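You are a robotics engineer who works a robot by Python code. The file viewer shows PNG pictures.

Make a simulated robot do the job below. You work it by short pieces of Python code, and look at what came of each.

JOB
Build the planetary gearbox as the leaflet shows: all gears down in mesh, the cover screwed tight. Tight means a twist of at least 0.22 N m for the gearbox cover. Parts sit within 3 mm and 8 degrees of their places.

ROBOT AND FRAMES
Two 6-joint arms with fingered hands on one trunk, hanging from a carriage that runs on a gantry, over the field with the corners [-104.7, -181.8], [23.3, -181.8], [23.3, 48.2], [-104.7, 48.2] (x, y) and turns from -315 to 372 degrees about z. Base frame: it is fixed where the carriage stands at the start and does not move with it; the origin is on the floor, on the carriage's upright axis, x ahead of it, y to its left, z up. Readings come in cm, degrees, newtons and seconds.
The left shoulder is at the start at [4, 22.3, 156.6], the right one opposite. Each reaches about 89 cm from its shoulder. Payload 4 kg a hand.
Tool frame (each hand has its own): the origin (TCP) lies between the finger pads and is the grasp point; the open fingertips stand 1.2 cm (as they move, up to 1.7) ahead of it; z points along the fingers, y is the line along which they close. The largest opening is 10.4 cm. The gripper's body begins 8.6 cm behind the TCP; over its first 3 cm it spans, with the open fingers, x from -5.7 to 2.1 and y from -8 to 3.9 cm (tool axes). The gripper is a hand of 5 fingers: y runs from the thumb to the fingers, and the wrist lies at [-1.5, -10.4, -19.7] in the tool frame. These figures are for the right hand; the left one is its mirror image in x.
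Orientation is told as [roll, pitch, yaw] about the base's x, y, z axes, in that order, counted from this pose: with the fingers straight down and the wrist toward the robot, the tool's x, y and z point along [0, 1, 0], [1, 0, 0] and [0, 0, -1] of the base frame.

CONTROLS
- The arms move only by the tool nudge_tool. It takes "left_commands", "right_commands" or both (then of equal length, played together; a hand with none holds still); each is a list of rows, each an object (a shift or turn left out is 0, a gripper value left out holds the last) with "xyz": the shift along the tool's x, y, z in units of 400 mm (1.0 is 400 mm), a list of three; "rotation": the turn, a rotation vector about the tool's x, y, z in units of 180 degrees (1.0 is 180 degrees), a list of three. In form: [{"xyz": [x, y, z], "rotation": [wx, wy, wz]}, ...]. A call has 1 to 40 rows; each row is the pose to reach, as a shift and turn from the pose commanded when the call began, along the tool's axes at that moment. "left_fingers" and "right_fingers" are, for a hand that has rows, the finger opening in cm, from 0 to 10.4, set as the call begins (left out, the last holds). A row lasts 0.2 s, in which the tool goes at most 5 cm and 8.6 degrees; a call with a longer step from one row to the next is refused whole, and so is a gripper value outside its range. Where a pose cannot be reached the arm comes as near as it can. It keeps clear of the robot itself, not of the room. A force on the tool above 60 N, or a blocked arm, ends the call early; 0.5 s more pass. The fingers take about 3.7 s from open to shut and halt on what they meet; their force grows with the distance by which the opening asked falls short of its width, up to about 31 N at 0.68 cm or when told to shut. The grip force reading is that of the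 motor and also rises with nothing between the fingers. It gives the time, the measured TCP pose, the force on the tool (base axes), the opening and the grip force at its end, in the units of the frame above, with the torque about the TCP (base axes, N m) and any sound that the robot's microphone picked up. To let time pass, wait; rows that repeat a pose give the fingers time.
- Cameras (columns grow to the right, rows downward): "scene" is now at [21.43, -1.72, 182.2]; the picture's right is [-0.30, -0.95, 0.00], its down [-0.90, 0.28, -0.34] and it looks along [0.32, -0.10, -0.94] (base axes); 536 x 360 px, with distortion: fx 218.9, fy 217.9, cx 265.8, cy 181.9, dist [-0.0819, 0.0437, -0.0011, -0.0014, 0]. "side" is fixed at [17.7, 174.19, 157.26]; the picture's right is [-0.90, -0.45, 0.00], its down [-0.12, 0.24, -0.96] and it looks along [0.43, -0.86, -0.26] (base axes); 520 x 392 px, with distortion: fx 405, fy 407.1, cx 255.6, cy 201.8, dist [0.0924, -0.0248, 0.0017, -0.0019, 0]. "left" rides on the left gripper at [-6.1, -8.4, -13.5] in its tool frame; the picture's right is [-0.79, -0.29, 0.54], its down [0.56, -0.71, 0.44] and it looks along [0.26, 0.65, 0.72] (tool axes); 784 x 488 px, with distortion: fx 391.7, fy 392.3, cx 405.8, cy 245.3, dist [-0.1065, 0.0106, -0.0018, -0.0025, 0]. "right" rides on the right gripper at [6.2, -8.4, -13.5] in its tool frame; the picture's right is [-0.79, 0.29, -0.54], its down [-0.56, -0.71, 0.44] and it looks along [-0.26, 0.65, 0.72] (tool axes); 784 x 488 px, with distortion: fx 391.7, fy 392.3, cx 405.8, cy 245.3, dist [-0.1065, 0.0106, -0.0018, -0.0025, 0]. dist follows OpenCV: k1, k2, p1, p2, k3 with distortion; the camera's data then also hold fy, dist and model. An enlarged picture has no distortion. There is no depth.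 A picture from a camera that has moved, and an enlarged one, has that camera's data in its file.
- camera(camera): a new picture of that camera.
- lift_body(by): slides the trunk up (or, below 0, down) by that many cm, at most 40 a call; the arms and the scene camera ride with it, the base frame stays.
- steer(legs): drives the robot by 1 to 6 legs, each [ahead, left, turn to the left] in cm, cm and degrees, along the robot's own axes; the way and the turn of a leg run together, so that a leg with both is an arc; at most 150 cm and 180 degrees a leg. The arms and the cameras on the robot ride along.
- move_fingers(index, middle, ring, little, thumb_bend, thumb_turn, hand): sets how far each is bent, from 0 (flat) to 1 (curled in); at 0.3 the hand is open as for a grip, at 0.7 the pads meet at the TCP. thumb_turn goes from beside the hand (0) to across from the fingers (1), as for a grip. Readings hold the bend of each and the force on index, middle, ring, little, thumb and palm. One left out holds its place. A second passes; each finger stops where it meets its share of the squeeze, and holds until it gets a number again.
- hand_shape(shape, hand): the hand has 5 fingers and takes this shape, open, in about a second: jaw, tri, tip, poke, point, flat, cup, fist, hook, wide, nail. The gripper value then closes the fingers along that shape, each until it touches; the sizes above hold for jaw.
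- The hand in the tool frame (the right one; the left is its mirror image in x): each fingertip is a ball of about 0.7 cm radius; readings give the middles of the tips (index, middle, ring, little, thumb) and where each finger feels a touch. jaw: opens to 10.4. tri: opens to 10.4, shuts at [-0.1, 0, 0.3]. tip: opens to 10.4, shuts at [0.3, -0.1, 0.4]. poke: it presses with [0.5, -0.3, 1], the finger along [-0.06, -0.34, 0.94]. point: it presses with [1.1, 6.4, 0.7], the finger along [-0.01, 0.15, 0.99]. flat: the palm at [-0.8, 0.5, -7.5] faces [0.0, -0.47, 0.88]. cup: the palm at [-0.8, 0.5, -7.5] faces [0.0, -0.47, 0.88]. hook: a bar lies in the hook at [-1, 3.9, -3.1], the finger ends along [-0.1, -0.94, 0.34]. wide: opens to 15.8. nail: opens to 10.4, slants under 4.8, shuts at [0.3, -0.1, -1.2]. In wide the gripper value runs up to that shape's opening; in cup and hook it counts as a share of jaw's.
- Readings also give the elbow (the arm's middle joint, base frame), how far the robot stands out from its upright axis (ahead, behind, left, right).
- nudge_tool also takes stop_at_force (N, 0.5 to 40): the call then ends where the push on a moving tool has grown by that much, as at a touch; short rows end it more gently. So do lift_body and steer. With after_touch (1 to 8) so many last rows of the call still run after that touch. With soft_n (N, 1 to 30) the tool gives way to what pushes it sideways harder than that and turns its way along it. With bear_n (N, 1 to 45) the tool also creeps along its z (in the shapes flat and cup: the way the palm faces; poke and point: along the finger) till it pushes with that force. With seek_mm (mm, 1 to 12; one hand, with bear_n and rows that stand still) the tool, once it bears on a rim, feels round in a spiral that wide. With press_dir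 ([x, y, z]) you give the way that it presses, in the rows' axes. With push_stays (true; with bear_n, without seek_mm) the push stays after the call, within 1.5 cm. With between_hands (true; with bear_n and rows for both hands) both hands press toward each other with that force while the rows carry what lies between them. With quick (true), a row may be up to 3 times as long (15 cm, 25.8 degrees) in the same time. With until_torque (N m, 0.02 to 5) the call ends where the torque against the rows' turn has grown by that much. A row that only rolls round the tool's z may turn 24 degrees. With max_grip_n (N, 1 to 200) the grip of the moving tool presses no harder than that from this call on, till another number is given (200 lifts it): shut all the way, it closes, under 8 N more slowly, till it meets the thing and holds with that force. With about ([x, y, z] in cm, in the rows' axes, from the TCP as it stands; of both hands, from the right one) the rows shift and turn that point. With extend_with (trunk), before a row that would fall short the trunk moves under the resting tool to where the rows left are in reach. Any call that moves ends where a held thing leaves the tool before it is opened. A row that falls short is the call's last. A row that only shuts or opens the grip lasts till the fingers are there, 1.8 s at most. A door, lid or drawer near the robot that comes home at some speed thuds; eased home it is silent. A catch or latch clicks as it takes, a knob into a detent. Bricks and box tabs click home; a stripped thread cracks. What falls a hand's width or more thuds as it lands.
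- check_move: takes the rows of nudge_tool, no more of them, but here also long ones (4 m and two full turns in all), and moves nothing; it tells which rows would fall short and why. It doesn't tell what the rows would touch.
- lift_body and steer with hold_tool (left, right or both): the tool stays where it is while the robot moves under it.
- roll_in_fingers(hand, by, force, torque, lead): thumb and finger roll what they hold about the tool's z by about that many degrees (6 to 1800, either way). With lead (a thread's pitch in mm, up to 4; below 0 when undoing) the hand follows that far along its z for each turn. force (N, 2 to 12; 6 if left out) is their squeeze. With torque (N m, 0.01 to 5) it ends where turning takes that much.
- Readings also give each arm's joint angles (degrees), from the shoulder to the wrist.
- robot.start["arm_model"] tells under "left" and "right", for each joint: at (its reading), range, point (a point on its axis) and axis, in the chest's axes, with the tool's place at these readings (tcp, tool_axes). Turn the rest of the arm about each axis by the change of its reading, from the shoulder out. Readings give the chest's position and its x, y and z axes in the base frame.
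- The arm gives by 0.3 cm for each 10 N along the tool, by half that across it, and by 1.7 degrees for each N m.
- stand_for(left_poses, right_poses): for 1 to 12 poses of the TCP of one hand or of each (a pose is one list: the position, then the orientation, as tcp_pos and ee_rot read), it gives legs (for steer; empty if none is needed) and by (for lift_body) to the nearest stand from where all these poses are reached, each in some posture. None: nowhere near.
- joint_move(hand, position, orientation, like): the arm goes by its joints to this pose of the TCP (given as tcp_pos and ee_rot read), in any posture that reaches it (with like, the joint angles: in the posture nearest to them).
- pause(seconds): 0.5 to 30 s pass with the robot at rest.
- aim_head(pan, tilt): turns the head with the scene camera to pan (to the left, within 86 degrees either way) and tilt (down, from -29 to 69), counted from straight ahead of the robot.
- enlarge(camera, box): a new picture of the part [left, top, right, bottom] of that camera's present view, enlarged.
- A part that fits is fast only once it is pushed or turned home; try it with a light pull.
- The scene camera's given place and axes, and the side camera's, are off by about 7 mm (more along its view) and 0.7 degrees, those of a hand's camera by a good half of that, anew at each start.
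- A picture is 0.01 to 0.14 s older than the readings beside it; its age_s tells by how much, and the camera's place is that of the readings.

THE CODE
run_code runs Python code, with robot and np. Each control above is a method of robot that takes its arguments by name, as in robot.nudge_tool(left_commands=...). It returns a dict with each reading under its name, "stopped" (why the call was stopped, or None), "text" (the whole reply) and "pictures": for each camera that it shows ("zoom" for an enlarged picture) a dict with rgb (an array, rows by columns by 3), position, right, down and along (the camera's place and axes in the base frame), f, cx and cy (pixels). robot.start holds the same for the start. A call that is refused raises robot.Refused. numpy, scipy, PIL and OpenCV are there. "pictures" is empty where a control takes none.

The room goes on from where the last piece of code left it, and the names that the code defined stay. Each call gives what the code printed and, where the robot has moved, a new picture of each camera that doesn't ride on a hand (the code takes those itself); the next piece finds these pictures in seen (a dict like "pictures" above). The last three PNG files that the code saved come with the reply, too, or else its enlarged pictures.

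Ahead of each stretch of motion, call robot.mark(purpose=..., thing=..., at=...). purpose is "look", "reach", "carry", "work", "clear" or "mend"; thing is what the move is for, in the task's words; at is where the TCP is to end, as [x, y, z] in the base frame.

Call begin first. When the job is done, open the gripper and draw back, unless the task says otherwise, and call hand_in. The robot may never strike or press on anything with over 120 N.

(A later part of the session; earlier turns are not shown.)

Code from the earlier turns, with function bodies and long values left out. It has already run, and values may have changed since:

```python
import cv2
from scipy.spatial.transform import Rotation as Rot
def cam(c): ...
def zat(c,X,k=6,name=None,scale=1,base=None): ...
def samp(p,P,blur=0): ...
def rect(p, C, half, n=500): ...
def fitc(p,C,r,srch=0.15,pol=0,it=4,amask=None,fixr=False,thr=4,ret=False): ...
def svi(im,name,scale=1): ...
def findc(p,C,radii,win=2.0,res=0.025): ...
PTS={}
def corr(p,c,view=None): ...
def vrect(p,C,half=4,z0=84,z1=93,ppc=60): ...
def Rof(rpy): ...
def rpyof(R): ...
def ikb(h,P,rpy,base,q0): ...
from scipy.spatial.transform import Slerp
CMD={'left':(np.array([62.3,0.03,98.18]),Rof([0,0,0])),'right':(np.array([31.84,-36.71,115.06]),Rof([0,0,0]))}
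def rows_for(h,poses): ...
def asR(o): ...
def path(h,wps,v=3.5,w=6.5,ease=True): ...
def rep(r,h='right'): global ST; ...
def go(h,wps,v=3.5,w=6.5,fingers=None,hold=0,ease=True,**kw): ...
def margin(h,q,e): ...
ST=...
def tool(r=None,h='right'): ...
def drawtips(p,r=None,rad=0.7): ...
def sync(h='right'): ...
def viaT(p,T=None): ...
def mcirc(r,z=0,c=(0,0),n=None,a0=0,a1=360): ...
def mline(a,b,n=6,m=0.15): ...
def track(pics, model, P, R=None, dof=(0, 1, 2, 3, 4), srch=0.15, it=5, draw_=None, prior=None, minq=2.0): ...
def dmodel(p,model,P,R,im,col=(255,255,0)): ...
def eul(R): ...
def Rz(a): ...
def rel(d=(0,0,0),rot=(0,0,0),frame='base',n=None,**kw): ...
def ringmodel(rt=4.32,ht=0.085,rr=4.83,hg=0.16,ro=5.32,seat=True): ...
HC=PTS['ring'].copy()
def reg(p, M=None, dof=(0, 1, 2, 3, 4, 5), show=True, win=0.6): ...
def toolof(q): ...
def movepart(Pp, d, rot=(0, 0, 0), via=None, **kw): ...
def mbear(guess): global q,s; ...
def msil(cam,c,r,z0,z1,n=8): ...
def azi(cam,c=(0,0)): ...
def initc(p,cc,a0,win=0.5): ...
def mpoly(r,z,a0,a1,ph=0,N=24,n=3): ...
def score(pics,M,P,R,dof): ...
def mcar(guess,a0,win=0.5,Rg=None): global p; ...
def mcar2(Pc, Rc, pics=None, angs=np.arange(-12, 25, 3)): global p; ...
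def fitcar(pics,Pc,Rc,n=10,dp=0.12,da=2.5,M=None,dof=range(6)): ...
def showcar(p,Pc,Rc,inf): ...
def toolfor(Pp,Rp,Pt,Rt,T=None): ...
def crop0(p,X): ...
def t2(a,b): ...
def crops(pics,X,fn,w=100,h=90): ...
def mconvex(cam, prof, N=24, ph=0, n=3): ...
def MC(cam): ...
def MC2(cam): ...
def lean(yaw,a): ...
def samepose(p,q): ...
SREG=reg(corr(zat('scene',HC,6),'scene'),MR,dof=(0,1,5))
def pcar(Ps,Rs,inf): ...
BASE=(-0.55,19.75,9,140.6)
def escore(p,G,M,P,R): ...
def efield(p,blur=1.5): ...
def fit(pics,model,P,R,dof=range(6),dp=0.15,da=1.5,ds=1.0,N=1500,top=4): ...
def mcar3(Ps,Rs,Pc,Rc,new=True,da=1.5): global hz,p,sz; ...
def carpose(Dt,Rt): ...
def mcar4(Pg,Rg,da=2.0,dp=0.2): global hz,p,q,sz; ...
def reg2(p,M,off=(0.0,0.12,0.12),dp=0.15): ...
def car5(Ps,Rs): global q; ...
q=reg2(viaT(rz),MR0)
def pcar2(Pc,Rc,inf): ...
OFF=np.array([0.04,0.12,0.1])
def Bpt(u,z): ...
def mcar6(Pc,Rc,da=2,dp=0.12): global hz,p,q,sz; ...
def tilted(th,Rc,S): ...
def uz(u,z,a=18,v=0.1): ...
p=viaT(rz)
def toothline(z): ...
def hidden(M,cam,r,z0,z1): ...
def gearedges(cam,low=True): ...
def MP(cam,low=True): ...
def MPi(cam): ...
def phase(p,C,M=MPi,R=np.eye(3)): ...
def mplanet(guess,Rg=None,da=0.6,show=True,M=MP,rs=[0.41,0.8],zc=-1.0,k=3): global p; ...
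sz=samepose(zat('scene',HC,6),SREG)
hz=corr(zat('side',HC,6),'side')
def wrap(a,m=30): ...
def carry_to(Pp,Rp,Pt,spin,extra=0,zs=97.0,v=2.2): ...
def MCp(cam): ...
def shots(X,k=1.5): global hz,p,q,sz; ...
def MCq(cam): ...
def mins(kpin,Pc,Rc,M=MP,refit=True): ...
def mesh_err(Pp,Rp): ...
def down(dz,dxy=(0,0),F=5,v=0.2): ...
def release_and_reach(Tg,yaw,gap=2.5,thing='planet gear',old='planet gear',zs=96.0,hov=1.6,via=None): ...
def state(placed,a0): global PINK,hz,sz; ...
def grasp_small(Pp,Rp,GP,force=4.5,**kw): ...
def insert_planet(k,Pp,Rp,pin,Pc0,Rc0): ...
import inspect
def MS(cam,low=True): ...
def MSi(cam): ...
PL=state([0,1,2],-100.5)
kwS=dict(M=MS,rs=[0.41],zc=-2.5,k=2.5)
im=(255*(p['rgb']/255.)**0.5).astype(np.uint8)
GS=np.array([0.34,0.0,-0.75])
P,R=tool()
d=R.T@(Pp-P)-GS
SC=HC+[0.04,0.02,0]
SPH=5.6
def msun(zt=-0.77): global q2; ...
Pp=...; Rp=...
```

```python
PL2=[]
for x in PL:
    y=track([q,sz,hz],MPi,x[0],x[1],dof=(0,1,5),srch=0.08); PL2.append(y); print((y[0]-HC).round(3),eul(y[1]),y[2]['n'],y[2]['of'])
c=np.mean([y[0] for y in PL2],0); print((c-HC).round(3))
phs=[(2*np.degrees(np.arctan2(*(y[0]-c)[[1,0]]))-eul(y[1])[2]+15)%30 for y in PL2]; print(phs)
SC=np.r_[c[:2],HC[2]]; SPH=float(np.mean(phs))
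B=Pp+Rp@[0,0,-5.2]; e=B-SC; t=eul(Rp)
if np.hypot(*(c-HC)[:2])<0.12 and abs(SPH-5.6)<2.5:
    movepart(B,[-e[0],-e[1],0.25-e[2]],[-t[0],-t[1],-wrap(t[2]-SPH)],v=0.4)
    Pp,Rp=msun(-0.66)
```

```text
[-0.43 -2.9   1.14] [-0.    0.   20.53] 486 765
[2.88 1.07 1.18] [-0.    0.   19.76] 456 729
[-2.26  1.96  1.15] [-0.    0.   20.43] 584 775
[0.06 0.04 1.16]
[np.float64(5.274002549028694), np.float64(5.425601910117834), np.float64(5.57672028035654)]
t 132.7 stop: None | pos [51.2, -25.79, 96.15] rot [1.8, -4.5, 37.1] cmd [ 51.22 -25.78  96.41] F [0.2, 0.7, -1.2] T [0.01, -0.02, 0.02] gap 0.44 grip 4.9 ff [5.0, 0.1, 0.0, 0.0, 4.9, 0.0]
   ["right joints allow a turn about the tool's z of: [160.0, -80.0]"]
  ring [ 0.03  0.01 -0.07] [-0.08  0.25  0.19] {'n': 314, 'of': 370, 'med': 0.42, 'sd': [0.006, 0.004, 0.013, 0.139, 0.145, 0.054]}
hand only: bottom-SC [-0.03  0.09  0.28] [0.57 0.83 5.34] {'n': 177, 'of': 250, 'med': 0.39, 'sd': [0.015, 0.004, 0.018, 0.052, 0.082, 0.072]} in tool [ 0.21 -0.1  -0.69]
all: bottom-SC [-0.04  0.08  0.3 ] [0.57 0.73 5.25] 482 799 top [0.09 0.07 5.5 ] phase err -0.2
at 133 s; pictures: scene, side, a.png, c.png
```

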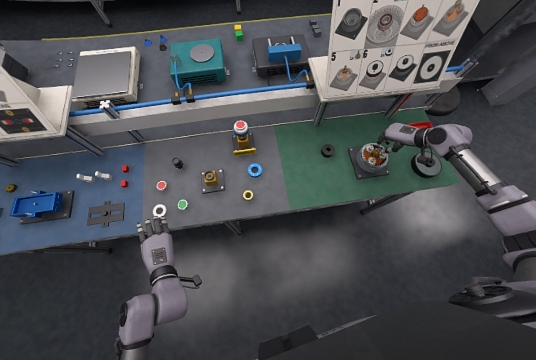

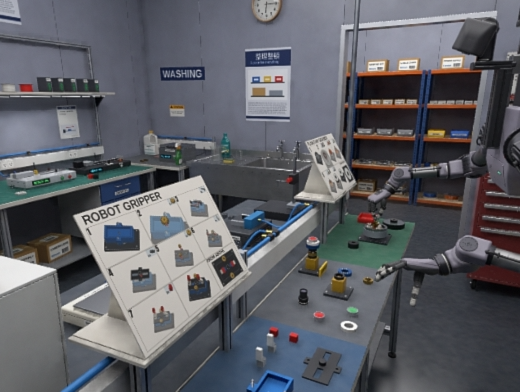

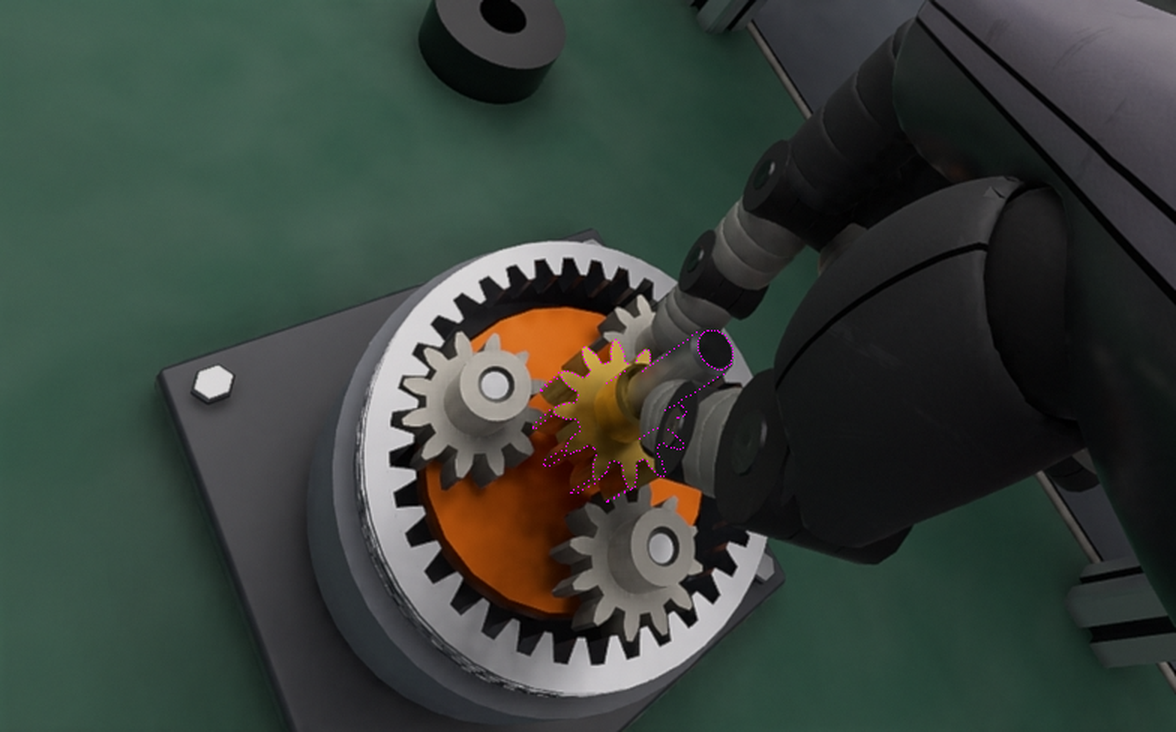

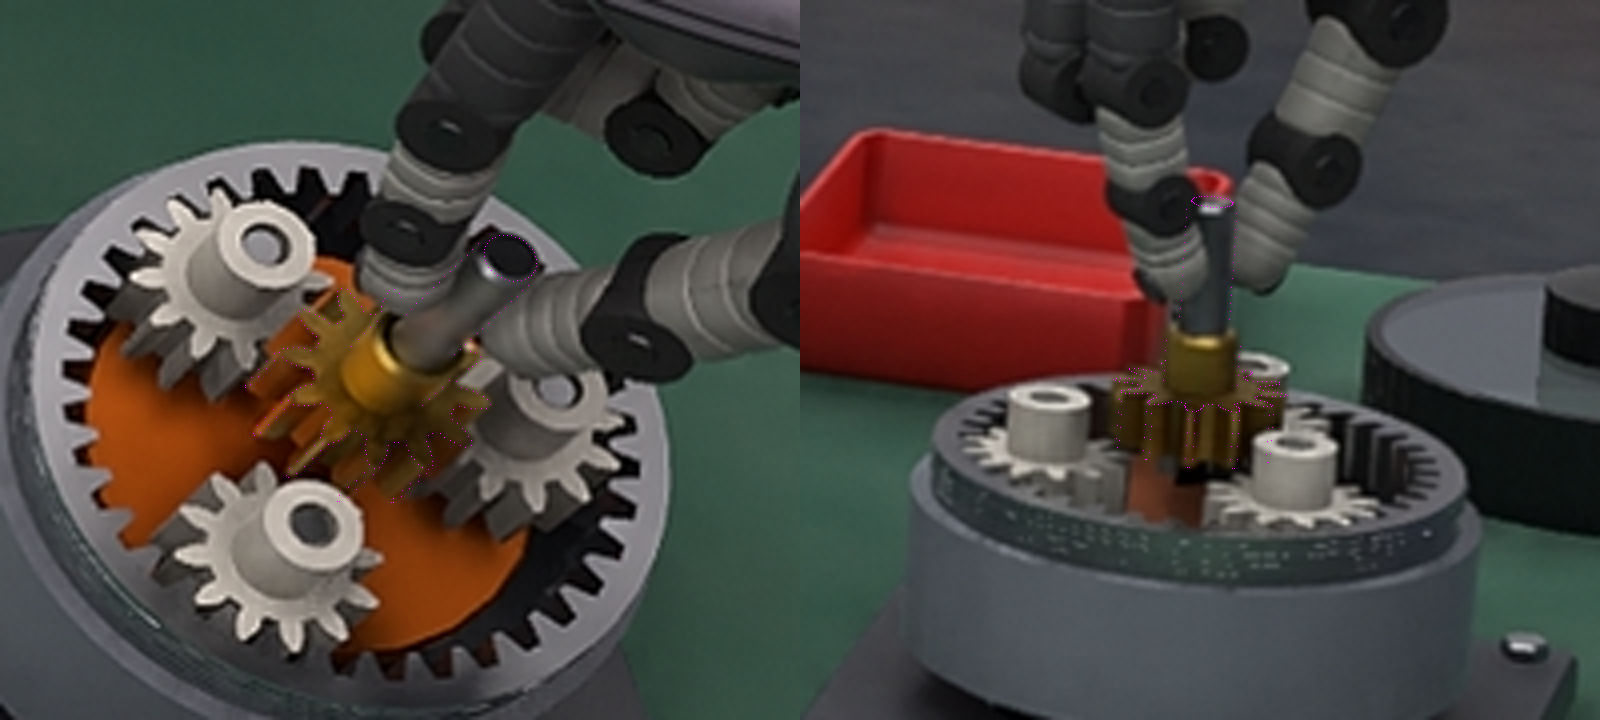

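```python
P,R=CMD['right']; c=np.array([0.03,-0.07,0])
go('right',[(P+c+[0,0,-0.08],None),(P+c+[0,0,-0.75],None)],v=0.15,ease=False)
Pp,Rp=msun(-0.69)
B=Pp+Rp@[0,0,-5.2]-SC
if B[2]<-0.25 and np.degrees(np.arccos(Rp[2,2]))<4:
    n=(Pp-SC)*0.6; down(B[2]+1.25+0.1,(-n[0],-n[1]),F=4)
    Pp,Rp=msun(-0.72)
```

```text
t 134.4 stop: None | pos [51.18, -25.74, 95.51] rot [1.7, -4.5, 37.1] cmd [ 51.25 -25.85  95.66] F [-0.4, -0.3, -0.1] T [0.02, 0.0, -0.01] gap 0.44 grip 5.1 ff [5.0, 0.0, 0.0, 0.0, 4.9, 0.0]
   ["right joints allow a turn about the tool's z of: [160.0, -110.0]"]
  ring [0.03 0.16 0.03] [-0.14  0.11  0.21] {'n': 319, 'of': 367, 'med': 0.38, 'sd': [0.006, 0.003, 0.012, 0.113, 0.103, 0.05]}
hand only: bottom-SC [-0.03 -0.04 -0.45] [-0.01  0.44  5.2 ] {'n': 185, 'of': 243, 'med': 0.37, 'sd': [0.018, 0.003, 0.022, 0.045, 0.108, 0.079]} in tool [ 0.25 -0.1  -0.7 ]
all: bottom-SC [-0.03 -0.04 -0.44] [0.23 0.48 5.21] 462 794 top [ 0.07 -0.01  4.76] phase err -0.2
t 135.8 stop: None | pos [51.23, -25.64, 94.72] rot [1.7, -4.5, 37.1] cmd [ 51.24 -25.82  94.75] F [0.2, 0.1, 0.7] T [-0.02, 0.01, -0.01] gap 0.45 grip 5.4 ff [5.3, 0.0, 0.0, 0.1, 5.1, 0.1]
   ["right joints allow a turn about the tool's z of: [170.0, -110.0]"]
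  ring [0.11 0.18 0.08] [-0.15  0.19  0.13] {'n': 307, 'of': 355, 'med': 0.37, 'sd': [0.006, 0.003, 0.01, 0.111, 0.105, 0.049]}
hand only: bottom-SC [-0.06  0.05 -1.25] [0.29 0.14 5.5 ] {'n': 154, 'of': 229, 'med': 0.46, 'sd': [0.016, 0.004, 0.02, 0.054, 0.09, 0.088]} in tool [ 0.25 -0.12 -0.75]
all: bottom-SC [-0.06  0.05 -1.25] [0.28 0.15 5.48] 427 766 top [0.02 0.07 3.95] phase err 0.1
at 136 s; pictures: scene, side, a.png, c.png
```

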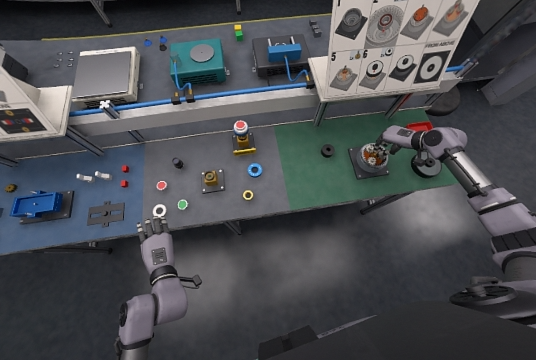

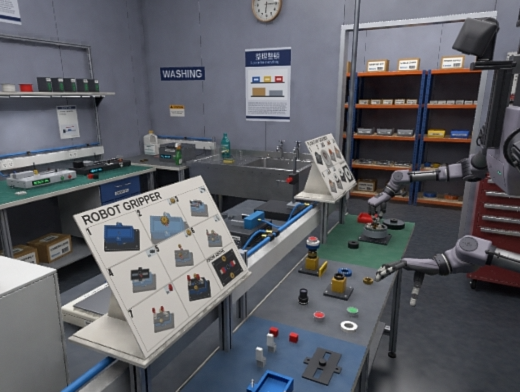

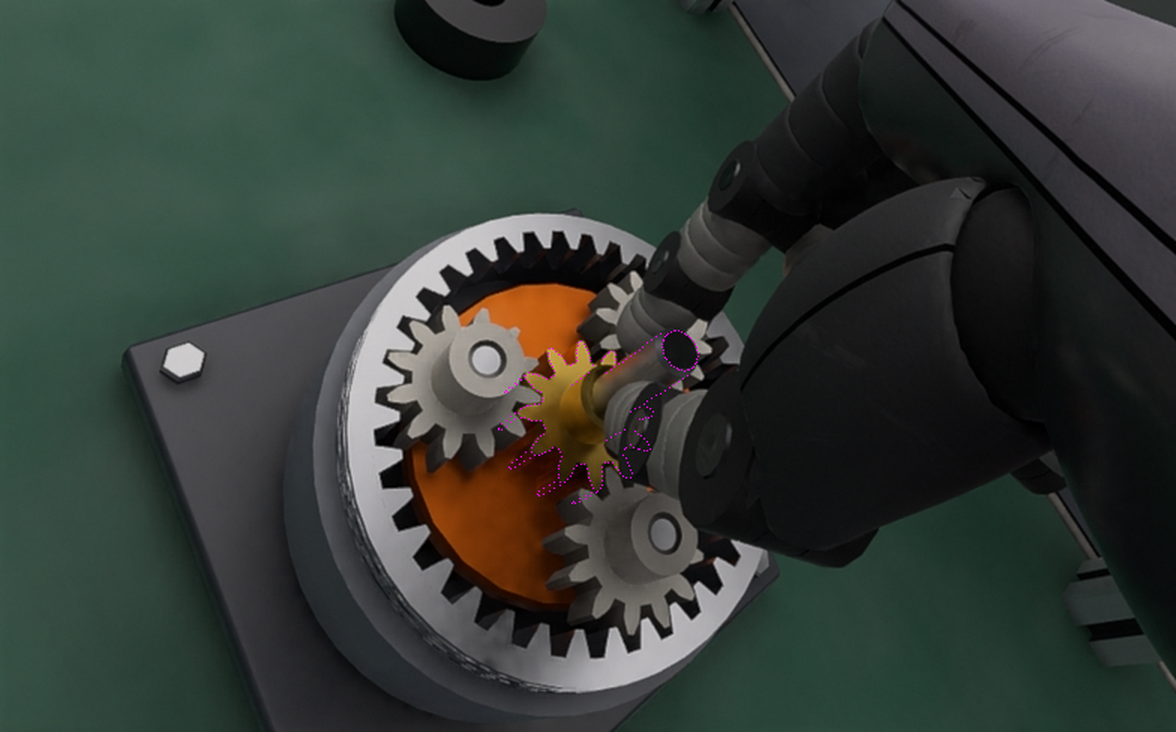

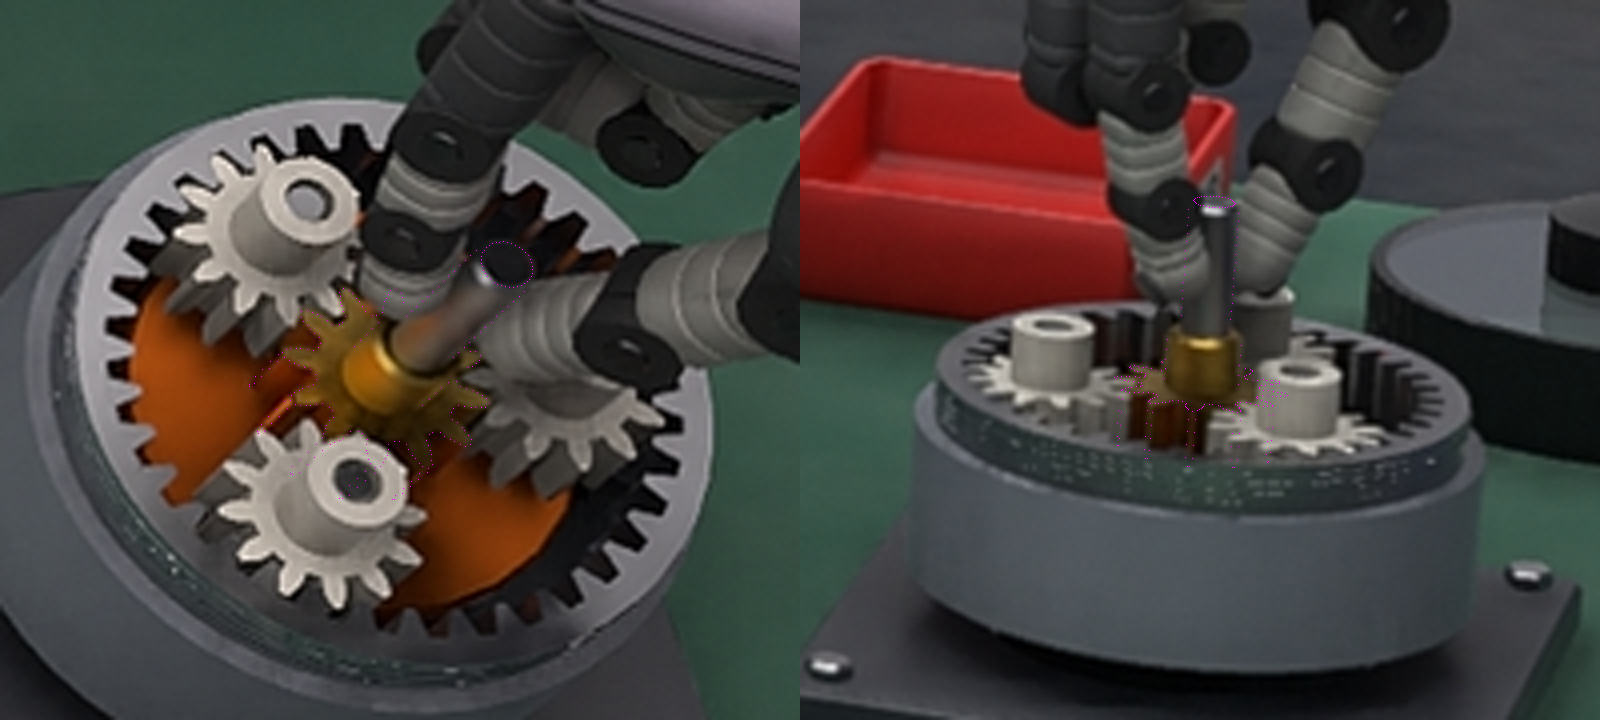

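```python
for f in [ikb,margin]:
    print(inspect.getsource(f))
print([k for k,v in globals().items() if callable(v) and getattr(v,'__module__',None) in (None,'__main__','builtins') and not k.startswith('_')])
print(ST['text'] if 'text' in ST else ST)
print(robot.start['arm_model']['right'])
CV=np.array(PTS['cov'])
for yaw in (-60,-45,-30,-15,0,15,30,45,60):
    R_=asR([0,0,yaw]); Tg=np.r_[CV[:2],86.6]
    print(yaw,robot.check_move(right_commands=rows_for('right',[(CMD['right'][0]+[0,0,4],CMD['right'][1]),(Tg+[0,0,8],R_),(Tg,R_)]))['text'].split('right fingertips')[0][:300])
```

```text
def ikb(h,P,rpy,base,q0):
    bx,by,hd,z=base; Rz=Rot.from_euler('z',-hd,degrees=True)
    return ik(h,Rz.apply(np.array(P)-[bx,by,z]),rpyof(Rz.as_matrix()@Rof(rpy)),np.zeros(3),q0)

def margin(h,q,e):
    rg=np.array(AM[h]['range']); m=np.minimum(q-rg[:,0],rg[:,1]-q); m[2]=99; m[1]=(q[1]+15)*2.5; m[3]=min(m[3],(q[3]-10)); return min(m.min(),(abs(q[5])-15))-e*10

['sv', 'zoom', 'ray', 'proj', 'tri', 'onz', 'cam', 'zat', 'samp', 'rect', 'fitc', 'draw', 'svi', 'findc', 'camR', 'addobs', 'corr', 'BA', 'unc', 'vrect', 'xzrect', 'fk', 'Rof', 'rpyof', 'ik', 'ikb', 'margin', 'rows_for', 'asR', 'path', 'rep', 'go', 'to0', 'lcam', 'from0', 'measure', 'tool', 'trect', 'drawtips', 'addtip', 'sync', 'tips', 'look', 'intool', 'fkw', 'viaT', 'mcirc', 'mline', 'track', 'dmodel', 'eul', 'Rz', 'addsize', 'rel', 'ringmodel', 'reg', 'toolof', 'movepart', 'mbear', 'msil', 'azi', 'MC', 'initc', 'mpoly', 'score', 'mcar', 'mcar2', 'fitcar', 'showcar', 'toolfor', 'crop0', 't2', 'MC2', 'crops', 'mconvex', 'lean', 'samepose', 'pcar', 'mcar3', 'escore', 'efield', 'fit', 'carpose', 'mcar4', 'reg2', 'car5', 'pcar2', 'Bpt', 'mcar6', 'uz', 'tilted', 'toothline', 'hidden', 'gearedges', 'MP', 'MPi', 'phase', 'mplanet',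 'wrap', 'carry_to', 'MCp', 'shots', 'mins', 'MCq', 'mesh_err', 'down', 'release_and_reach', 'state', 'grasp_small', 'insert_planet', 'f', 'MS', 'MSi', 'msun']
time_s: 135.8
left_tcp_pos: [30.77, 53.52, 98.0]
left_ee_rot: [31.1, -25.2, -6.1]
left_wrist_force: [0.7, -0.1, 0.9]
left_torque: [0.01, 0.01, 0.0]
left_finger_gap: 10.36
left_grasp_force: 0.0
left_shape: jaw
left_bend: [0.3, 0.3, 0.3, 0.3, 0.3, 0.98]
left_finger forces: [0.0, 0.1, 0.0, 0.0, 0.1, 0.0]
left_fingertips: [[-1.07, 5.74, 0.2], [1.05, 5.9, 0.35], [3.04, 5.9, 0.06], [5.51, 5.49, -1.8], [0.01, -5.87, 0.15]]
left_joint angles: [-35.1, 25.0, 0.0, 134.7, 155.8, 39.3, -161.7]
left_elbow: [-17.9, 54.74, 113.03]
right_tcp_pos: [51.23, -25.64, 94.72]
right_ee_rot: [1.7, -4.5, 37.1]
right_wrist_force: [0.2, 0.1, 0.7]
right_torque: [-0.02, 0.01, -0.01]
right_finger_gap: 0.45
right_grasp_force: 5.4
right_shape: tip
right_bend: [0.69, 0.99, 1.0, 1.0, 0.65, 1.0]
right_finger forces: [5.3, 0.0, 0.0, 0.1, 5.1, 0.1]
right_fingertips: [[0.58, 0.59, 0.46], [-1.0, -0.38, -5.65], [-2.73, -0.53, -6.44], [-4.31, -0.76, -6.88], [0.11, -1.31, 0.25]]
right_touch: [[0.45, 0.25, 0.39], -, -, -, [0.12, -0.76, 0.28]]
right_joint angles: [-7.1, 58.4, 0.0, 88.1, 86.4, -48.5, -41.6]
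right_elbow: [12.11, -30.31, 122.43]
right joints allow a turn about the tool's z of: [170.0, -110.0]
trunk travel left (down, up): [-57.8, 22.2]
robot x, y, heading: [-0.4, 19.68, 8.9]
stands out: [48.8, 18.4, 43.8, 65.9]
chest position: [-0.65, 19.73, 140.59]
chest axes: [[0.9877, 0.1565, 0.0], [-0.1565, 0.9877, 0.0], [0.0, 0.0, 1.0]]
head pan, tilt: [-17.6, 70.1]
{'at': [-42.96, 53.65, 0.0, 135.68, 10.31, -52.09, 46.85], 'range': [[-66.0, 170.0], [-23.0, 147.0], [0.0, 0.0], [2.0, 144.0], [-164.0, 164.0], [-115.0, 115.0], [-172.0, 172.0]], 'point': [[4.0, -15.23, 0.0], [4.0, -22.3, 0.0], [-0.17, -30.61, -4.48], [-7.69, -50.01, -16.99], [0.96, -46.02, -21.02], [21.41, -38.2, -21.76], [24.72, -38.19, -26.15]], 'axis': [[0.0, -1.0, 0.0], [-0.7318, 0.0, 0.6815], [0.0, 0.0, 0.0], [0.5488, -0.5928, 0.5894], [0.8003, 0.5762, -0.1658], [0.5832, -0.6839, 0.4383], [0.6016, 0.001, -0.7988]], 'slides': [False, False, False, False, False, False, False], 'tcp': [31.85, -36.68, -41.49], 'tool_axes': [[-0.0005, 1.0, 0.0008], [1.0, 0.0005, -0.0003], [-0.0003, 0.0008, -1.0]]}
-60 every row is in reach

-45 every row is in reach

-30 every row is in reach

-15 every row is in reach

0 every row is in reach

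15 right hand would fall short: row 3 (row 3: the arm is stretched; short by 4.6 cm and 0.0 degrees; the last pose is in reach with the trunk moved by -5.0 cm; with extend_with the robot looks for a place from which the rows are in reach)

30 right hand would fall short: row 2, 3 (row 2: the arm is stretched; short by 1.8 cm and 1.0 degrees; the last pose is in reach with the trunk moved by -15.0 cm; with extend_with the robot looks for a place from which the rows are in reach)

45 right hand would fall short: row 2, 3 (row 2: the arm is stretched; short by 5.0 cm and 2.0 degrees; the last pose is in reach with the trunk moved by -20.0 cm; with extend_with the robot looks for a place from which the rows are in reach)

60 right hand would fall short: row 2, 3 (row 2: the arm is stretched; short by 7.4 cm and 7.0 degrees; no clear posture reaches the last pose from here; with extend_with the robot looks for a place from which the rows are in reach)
at 136 s; pictures: scene, side
```

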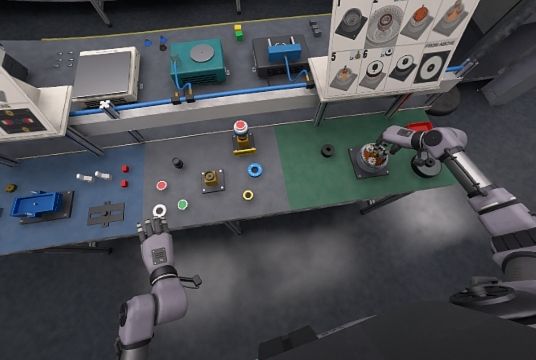

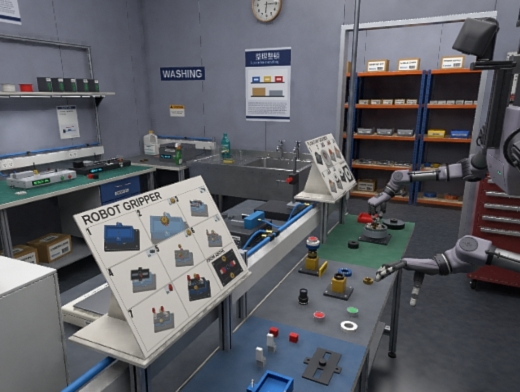

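```python
q0=np.array(ST['right_joint angles'])
for sg in(1,-1):
    qq=q0.copy()
    for yaw in range(40,sg*170,sg*10):
        o=ikb('right',HC+[0,0,1.2],[0,0,yaw],BASE,qq); qq=o[0]
        print(yaw,np.round(qq,0),np.round(o[1],2))
c1=corr(zat('side',CV+[0,0,-2],6),'side'); c2=samepose(zat('scene',CV+[4,0,-2],5),SREG)
svi(np.hstack([vrect(c1,CV,8,83,91,70),rect(c2,np.r_[CV[:2]+[4,0],87.5],14,560)]),'a.png')
```

```text
40 [ -4.  54.   0.  86.  78. -55. -43.] 0.0
50 [  1.  52.   0.  81.  83. -63. -57.] 0.0
60 [  7.  50.   0.  75.  84. -72. -69.] 0.0
70 [ 13.  48.   0.  69.  83. -81. -80.] 0.0
80 [ 19.  45.   0.  63.  79. -89. -90.] 0.0
90 [  25.   43.    0.   56.   74.  -97. -101.] 0.0
100 [  32.   40.    0.   49.   67. -103. -113.] 0.0
110 [  38.   37.    0.   40.   58. -108. -125.] 0.0
120 [  46.   34.    0.   27.   46. -109. -139.] 0.0
130 [  52.   32.    0.   19.   37. -108. -151.] 0.23
140 [  53.   30.    0.   17.   30. -109. -160.] 0.4
150 [  53.   28.    0.   16.   24. -109. -169.] 0.43
160 [  46.   27.    0.   30.   22. -115. -172.] 0.83
40 [ -4.  54.   0.  86.  78. -55. -43.] 0.0
30 [ -8.  54.   0.  91.  70. -48. -28.] 0.0
20 [-11.  52.   0.  94.  59. -45. -11.] 0.0
10 [-12.  50.   0.  96.  46. -45.   5.] 0.0
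0 [-13.  47.   0.  98.  34. -47.  20.] 0.0
-10 [-12.  44.   0.  98.  24. -51.  32.] 0.0
-20 [-10.  40.   0.  98.  16. -57.  42.] 0.0
-30 [ -8.  37.   0.  98.   8. -63.  51.] 0.0
-40 [ -5.  33.   0.  97.   2. -69.  58.] 0.0
-50 [ -2.  30.   0.  95.  -3. -75.  65.] 0.0
-60 [  1.  27.   0.  92.  -8. -80.  72.] 0.0
-70 [  4.  24.   0.  89. -12. -86.  79.] 0.0
-80 [  8.  23.   0.  85. -15. -91.  86.] 0.0
-90 [ 11.  21.   0.  81. -16. -96.  93.] 0.0
-100 [  15.   20.    0.   76.  -17. -101.  100.] 0.0
-110 [  19.   20.    0.   72.  -16. -105.  108.] 0.0
-120 [  23.   19.    0.   66.  -15. -108.  116.] 0.0
-130 [  26.   20.    0.   61.  -12. -111.  124.] 0.0
-140 [  30.   20.    0.   55.   -9. -114.  133.] 0.0
-150 [  34.   20.    0.   49.   -5. -115.  142.] 0.13
-160 [  39.   21.    0.   41.   -1. -115.  150.] 0.28
at 136 s; pictures: a.png
```

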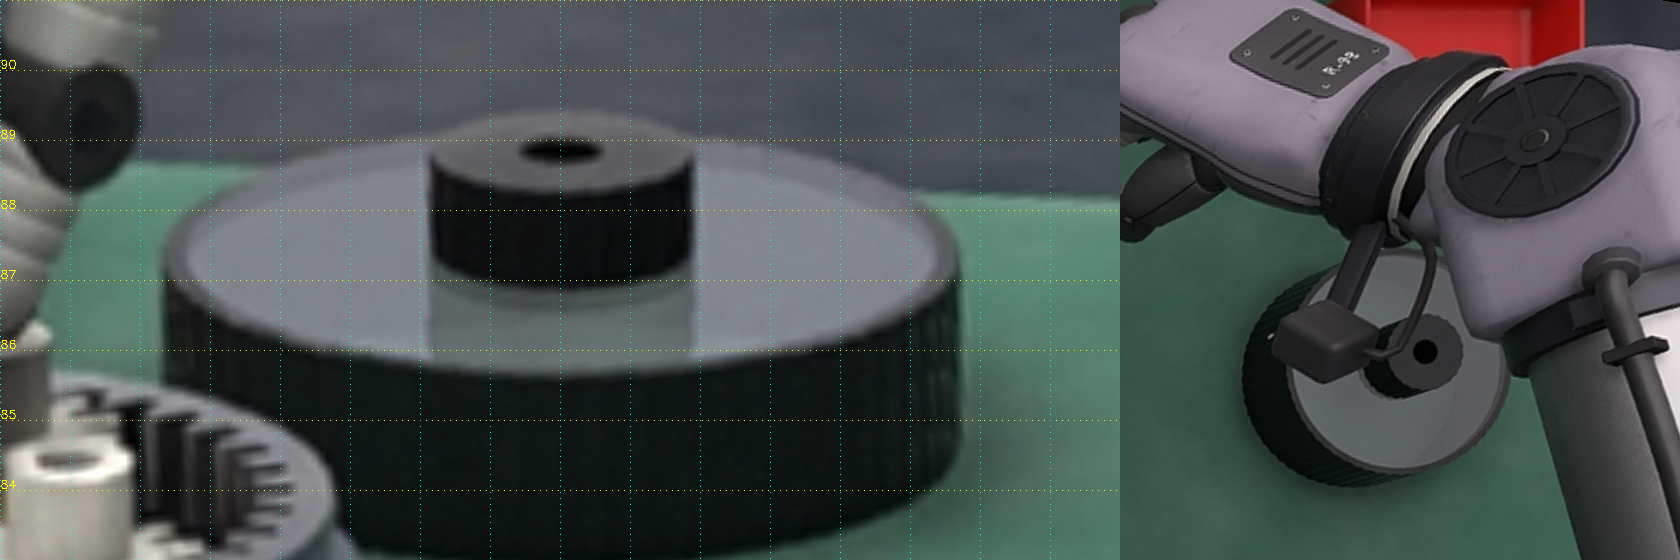

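```python
Pl=np.array(ST['left_tcp_pos']); Rl=Rof(ST['left_ee_rot'])
pl=corr(zat('side',Pl+Rl@[0,0,-4],5),'side')
s=np.arange(-10,10,1/50); zz=np.arange(-12,3,1/50); Z_,Y_=np.meshgrid(zz,s,indexing='ij')
X=Pl+np.stack([0*Y_,Y_,Z_],-1)@Rl.T; im=np.nan_to_num(samp(pl,X)*1.4).clip(0,255).astype(np.uint8)
for y in range(-10,10): im[::6,(y+10)*50]=(0,255,255); cv2.putText(im,str(y),((y+10)*50+2,12),0,0.4,(0,255,255))
for z_ in range(-12,3): im[(z_+12)*50,::6]=(255,255,0); cv2.putText(im,str(z_),(2,(z_+12)*50-2),0,0.4,(255,255,0))
svi(im,'a.png'); print(Rl.T@(pl['position']-Pl))
print({k:np.round(v,1) for k,v in PTS.items()})
```

```text
[135.22   1.62   6.06]
{'ring': array([ 50.8, -25.8,  91.4]), 'seat': array([ 50.8, -25.8,  88.8]), 'bear': array([ 51.3, -10.2,  86. ]), 'pn': array([ 40.7, -16.7,  87.2]), 'pl': array([42. ,  1.2, 87.2]), 'pf': array([64.4, -2.3, 87.2]), 'blk': array([57.8, -9.8, 87.2]), 'cov': array([ 45.5, -49.8,  88.8]), 'sun': array([51.1,  6.6, 90. ]), 'pinA': array([ 58.1, -19.4,  89.6]), 'pinB': array([ 62.9, -21.3,  89.6]), 'pinC': array([ 58.8, -24.5,  89.6]), '_i1': array([ 37.6, -10.1, 102.2]), '_m1': array([ 38.2, -12.2, 102. ])}
at 136 s; pictures: a.png
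```

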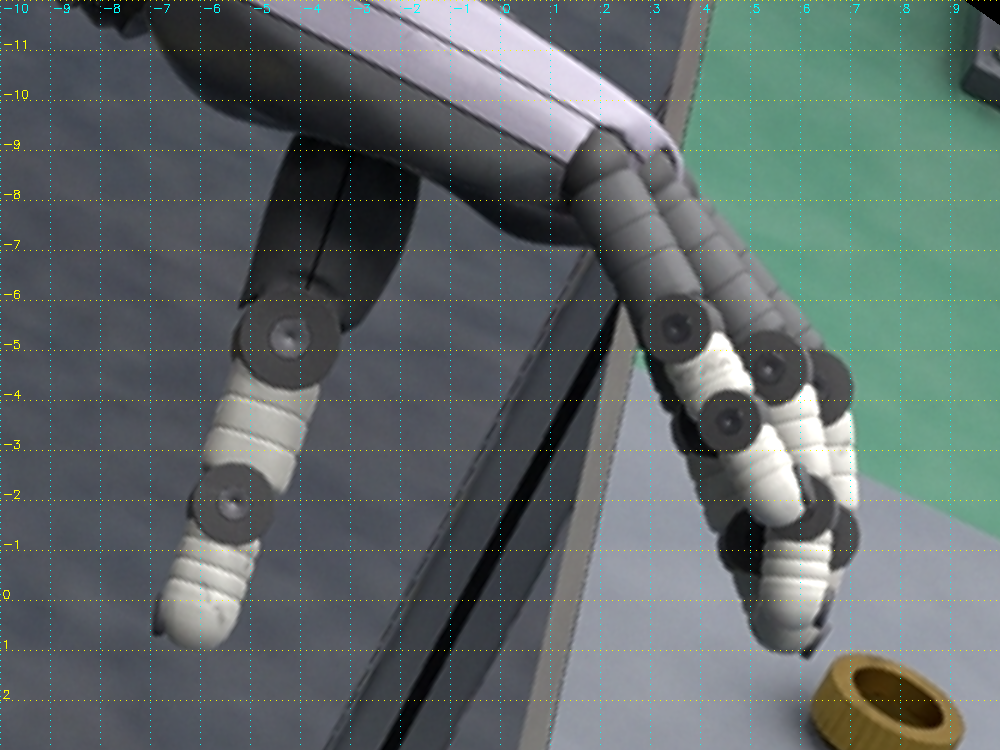

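```python
CD=dict(rh=0.6,rb=1.87,ri=5.35,ro=5.69,zt=-1.4,zb=-4.07)
def MV(cam,parts='all'):
    a=azi(cam); d=CD
    top=np.vstack([mcirc(d['ri'],d['zt'],n=120),mcirc(d['ro'],d['zt'],n=120)]); top=top[~hidden(top,cam,d['rb']+0.1,d['zt'],0)]
    return np.vstack([mcirc(d['rh'],0,n=40),mcirc(d['rb'],0,n=70),top,mcirc(d['ro'],d['zb'],n=60,a0=a-65,a1=a+65),msil(cam,(0,0),d['ro'],d['zt']-0.2,d['zb']+0.2,6)])
Pv_,Rv_,inf=fit([c1,c2],MV,CV,np.eye(3),dof=(0,1,2),dp=0.05,N=300); print(Pv_,inf)
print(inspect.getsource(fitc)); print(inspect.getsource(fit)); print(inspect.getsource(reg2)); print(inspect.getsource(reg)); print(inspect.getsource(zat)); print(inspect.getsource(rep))
for k,z in(('rh',0),('rb',0),('ri',-1.4),('ro',-1.4)):
    print(k,fitc(c2,Pv_+[0,0,z],CD[k],0.12)[:2])
svi(np.hstack([dmodel(c1,MV,Pv_,Rv_,c1['rgb'].copy(),(255,0,255))[:360],dmodel(c2,MV,Pv_,Rv_,c2['rgb'].copy(),(255,0,255))[:360]]),'a.png',1.7)
```

```text
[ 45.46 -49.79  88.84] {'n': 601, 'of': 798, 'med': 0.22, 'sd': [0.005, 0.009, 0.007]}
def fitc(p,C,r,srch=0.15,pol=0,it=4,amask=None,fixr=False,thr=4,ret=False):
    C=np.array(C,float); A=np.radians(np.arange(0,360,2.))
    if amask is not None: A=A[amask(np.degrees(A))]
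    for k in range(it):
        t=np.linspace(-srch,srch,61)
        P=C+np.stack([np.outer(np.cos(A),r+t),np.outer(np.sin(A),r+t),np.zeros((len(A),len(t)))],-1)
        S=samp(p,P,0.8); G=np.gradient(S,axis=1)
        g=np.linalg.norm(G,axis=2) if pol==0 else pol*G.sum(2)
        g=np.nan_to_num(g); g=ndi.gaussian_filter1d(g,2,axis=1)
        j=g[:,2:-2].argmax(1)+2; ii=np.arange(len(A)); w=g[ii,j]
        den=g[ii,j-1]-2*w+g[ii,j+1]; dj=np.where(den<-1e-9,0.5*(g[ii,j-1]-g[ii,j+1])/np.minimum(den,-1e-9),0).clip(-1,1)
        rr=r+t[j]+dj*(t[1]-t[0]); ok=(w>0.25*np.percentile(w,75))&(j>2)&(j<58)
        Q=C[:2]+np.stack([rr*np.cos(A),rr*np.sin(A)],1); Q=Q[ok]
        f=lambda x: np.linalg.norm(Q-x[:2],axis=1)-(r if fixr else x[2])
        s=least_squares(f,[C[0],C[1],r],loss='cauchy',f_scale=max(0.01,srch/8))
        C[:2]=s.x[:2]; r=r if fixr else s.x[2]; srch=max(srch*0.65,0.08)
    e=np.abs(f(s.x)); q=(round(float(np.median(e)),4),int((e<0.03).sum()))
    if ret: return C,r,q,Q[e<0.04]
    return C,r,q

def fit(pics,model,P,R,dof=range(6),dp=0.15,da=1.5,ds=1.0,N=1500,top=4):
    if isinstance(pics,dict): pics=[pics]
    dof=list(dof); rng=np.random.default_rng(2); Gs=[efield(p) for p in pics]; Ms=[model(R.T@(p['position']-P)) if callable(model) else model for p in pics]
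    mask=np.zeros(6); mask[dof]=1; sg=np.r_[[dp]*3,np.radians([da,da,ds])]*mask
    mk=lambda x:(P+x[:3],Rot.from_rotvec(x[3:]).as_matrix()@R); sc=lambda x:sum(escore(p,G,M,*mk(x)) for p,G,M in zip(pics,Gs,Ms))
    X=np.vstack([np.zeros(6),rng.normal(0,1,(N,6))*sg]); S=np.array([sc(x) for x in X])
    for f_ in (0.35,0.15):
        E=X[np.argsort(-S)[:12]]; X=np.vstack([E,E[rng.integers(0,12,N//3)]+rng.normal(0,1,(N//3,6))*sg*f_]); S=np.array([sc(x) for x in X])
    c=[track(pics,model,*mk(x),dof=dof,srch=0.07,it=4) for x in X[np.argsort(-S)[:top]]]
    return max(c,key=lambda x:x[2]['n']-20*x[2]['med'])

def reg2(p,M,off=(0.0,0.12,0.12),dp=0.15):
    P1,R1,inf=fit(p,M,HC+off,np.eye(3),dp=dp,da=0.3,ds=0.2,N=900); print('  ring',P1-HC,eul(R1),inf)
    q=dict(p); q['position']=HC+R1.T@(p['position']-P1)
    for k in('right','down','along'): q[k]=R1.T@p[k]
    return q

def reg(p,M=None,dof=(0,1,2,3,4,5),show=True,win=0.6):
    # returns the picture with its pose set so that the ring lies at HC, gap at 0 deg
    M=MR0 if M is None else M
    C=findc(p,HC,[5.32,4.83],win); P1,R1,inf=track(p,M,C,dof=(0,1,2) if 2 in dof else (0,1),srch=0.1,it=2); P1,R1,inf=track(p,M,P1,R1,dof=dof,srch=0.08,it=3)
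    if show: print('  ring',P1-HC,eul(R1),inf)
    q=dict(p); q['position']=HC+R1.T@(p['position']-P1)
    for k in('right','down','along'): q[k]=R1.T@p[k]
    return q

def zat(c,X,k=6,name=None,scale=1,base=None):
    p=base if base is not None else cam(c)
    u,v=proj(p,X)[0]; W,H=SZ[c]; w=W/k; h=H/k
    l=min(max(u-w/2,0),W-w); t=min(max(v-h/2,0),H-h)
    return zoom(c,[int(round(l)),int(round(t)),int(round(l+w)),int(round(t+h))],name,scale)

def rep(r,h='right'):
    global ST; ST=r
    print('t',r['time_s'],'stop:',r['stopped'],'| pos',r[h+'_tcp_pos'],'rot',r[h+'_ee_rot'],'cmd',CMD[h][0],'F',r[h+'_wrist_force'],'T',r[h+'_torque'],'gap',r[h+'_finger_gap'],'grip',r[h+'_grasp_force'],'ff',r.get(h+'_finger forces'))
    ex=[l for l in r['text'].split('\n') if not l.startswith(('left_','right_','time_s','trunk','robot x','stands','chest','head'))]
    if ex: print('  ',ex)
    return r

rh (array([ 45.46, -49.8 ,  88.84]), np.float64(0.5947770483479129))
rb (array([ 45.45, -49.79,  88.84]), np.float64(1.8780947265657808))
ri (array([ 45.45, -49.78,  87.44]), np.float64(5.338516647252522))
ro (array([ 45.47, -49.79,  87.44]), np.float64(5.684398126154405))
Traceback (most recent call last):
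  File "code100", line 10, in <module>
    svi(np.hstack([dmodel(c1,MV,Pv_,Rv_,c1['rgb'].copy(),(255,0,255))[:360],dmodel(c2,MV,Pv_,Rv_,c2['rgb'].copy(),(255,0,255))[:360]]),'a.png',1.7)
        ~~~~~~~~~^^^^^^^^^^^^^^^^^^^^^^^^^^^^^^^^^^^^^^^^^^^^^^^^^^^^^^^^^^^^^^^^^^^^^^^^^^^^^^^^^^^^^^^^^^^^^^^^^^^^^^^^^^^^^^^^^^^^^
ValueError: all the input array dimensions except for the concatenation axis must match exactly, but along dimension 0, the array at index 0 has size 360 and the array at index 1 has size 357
at 136 s; pictures: none, as the robot has not moved
```

```python
CV=Pv_.copy(); YC=-20; R_=asR([0,0,YC]); GC=np.array([-0.5,0.0,-2.4])   # boss top in the tool frame
Tg=CV+OFF-R_@GC; print(Tg)
P,R=CMD['right']; ps=[(P+[0,0,z],R) for z in (0.0,0.02,0.1,0.6,1.6)]
sl=Slerp([0,1],Rot.from_matrix([R,R_]))
wps=[(P+[-0.2,-1.0,3.8],sl(0.08).as_matrix()),(Tg*[1,1,0]+[0.8,4,96.5],sl(0.9).as_matrix()),(Tg+[0,0,5.5],R_)]
CMD['right']=ps[-1]; ps2=path('right',wps,2.8); CMD['right']=(P,R)
c=robot.check_move(right_commands=rows_for('right',ps+ps2+[(Tg,R_)]))['text']; print(c[:80])
if 'every row' in c:
    robot.mark(purpose='clear',thing='sun gear',at=ps[-1][0].tolist())
    r=robot.nudge_tool(right_commands=rows_for('right',ps),right_fingers=2.8); CMD['right']=ps[-1]; rep(r)
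    if r['stopped']: sync()
    robot.mark(purpose='reach',thing='gearbox cover',at=Tg.tolist())
    r=go('right',wps,2.8,fingers=10.4)
    if not r['stopped']:
        r=robot.hand_shape(shape='wide',hand='right'); rep(r); print(r['right_fingertips'])
def mcov(guess,Rg=np.eye(3),da=0.5,dp=0.15,k=1.3):
    global p
    P,R=tool(); p=viaT(zat('right',guess+[0,0,-1.5],k,base=viaT(cam('right'))))
    Pp,Rp,inf=fit(p,MV,guess,Rg,dof=range(5),dp=dp,da=da,N=900)
    print('cover',Pp,eul(Rp),inf,'in tool',R.T@(Pp-P),'axis in tool',np.degrees(R.T@Rp[:,2])[:2])
    im=drawtips(p); svi(dmodel(p,MV,Pp,Rp,im,(255,0,255)),'a.png',1.5); return Pp,Rp
Pp,Rp=mcov(CV+OFF)
```

```text
[ 45.67 -49.2   86.54]
right hand would fall short: row 11 (row 11: the arm can't take that pose from t
Traceback (most recent call last):
  File "code101", line 19, in mcov
    Pp,Rp,inf=fit(p,MV,guess,Rg,dof=range(5),dp=dp,da=da,N=900)
              ~~~^^^^^^^^^^^^^^^^^^^^^^^^^^^^^^^^^^^^^^^^^^^^^^
  File "code52", line 18, in fit
    c=[track(pics,model,*mk(x),dof=dof,srch=0.07,it=4) for x in X[np.argsort(-S)[:top]]]
       ~~~~~^^^^^^^^^^^^^^^^^^^^^^^^^^^^^^^^^^^^^^^^^^
  File "code28", line 37, in track
    s_=least_squares(f,np.zeros(len(dof)),loss='cauchy',f_scale=max(0.35,max(d[5] for d in data)/8)); P,R=mk(s_.x); srch*=0.55
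  File "code28", line 36, in f
    P2,R2=mk(x); return np.concatenate([((proj(p,P2+M[:,:3]@R2.T)-E)*nn).sum(1)*w for p,M,E,nn,w,L in data if len(M)])
                        ~~~~~~~~~~~~~~^^^^^^^^^^^^^^^^^^^^^^^^^^^^^^^^^^^^^^^^^^^^^^^^^^^^^^^^^^^^^^^^^^^^^^^^^^^^^^^^
ValueError: need at least one array to concatenate
at 136 s; pictures: scene, side, 707_zoom.png
```

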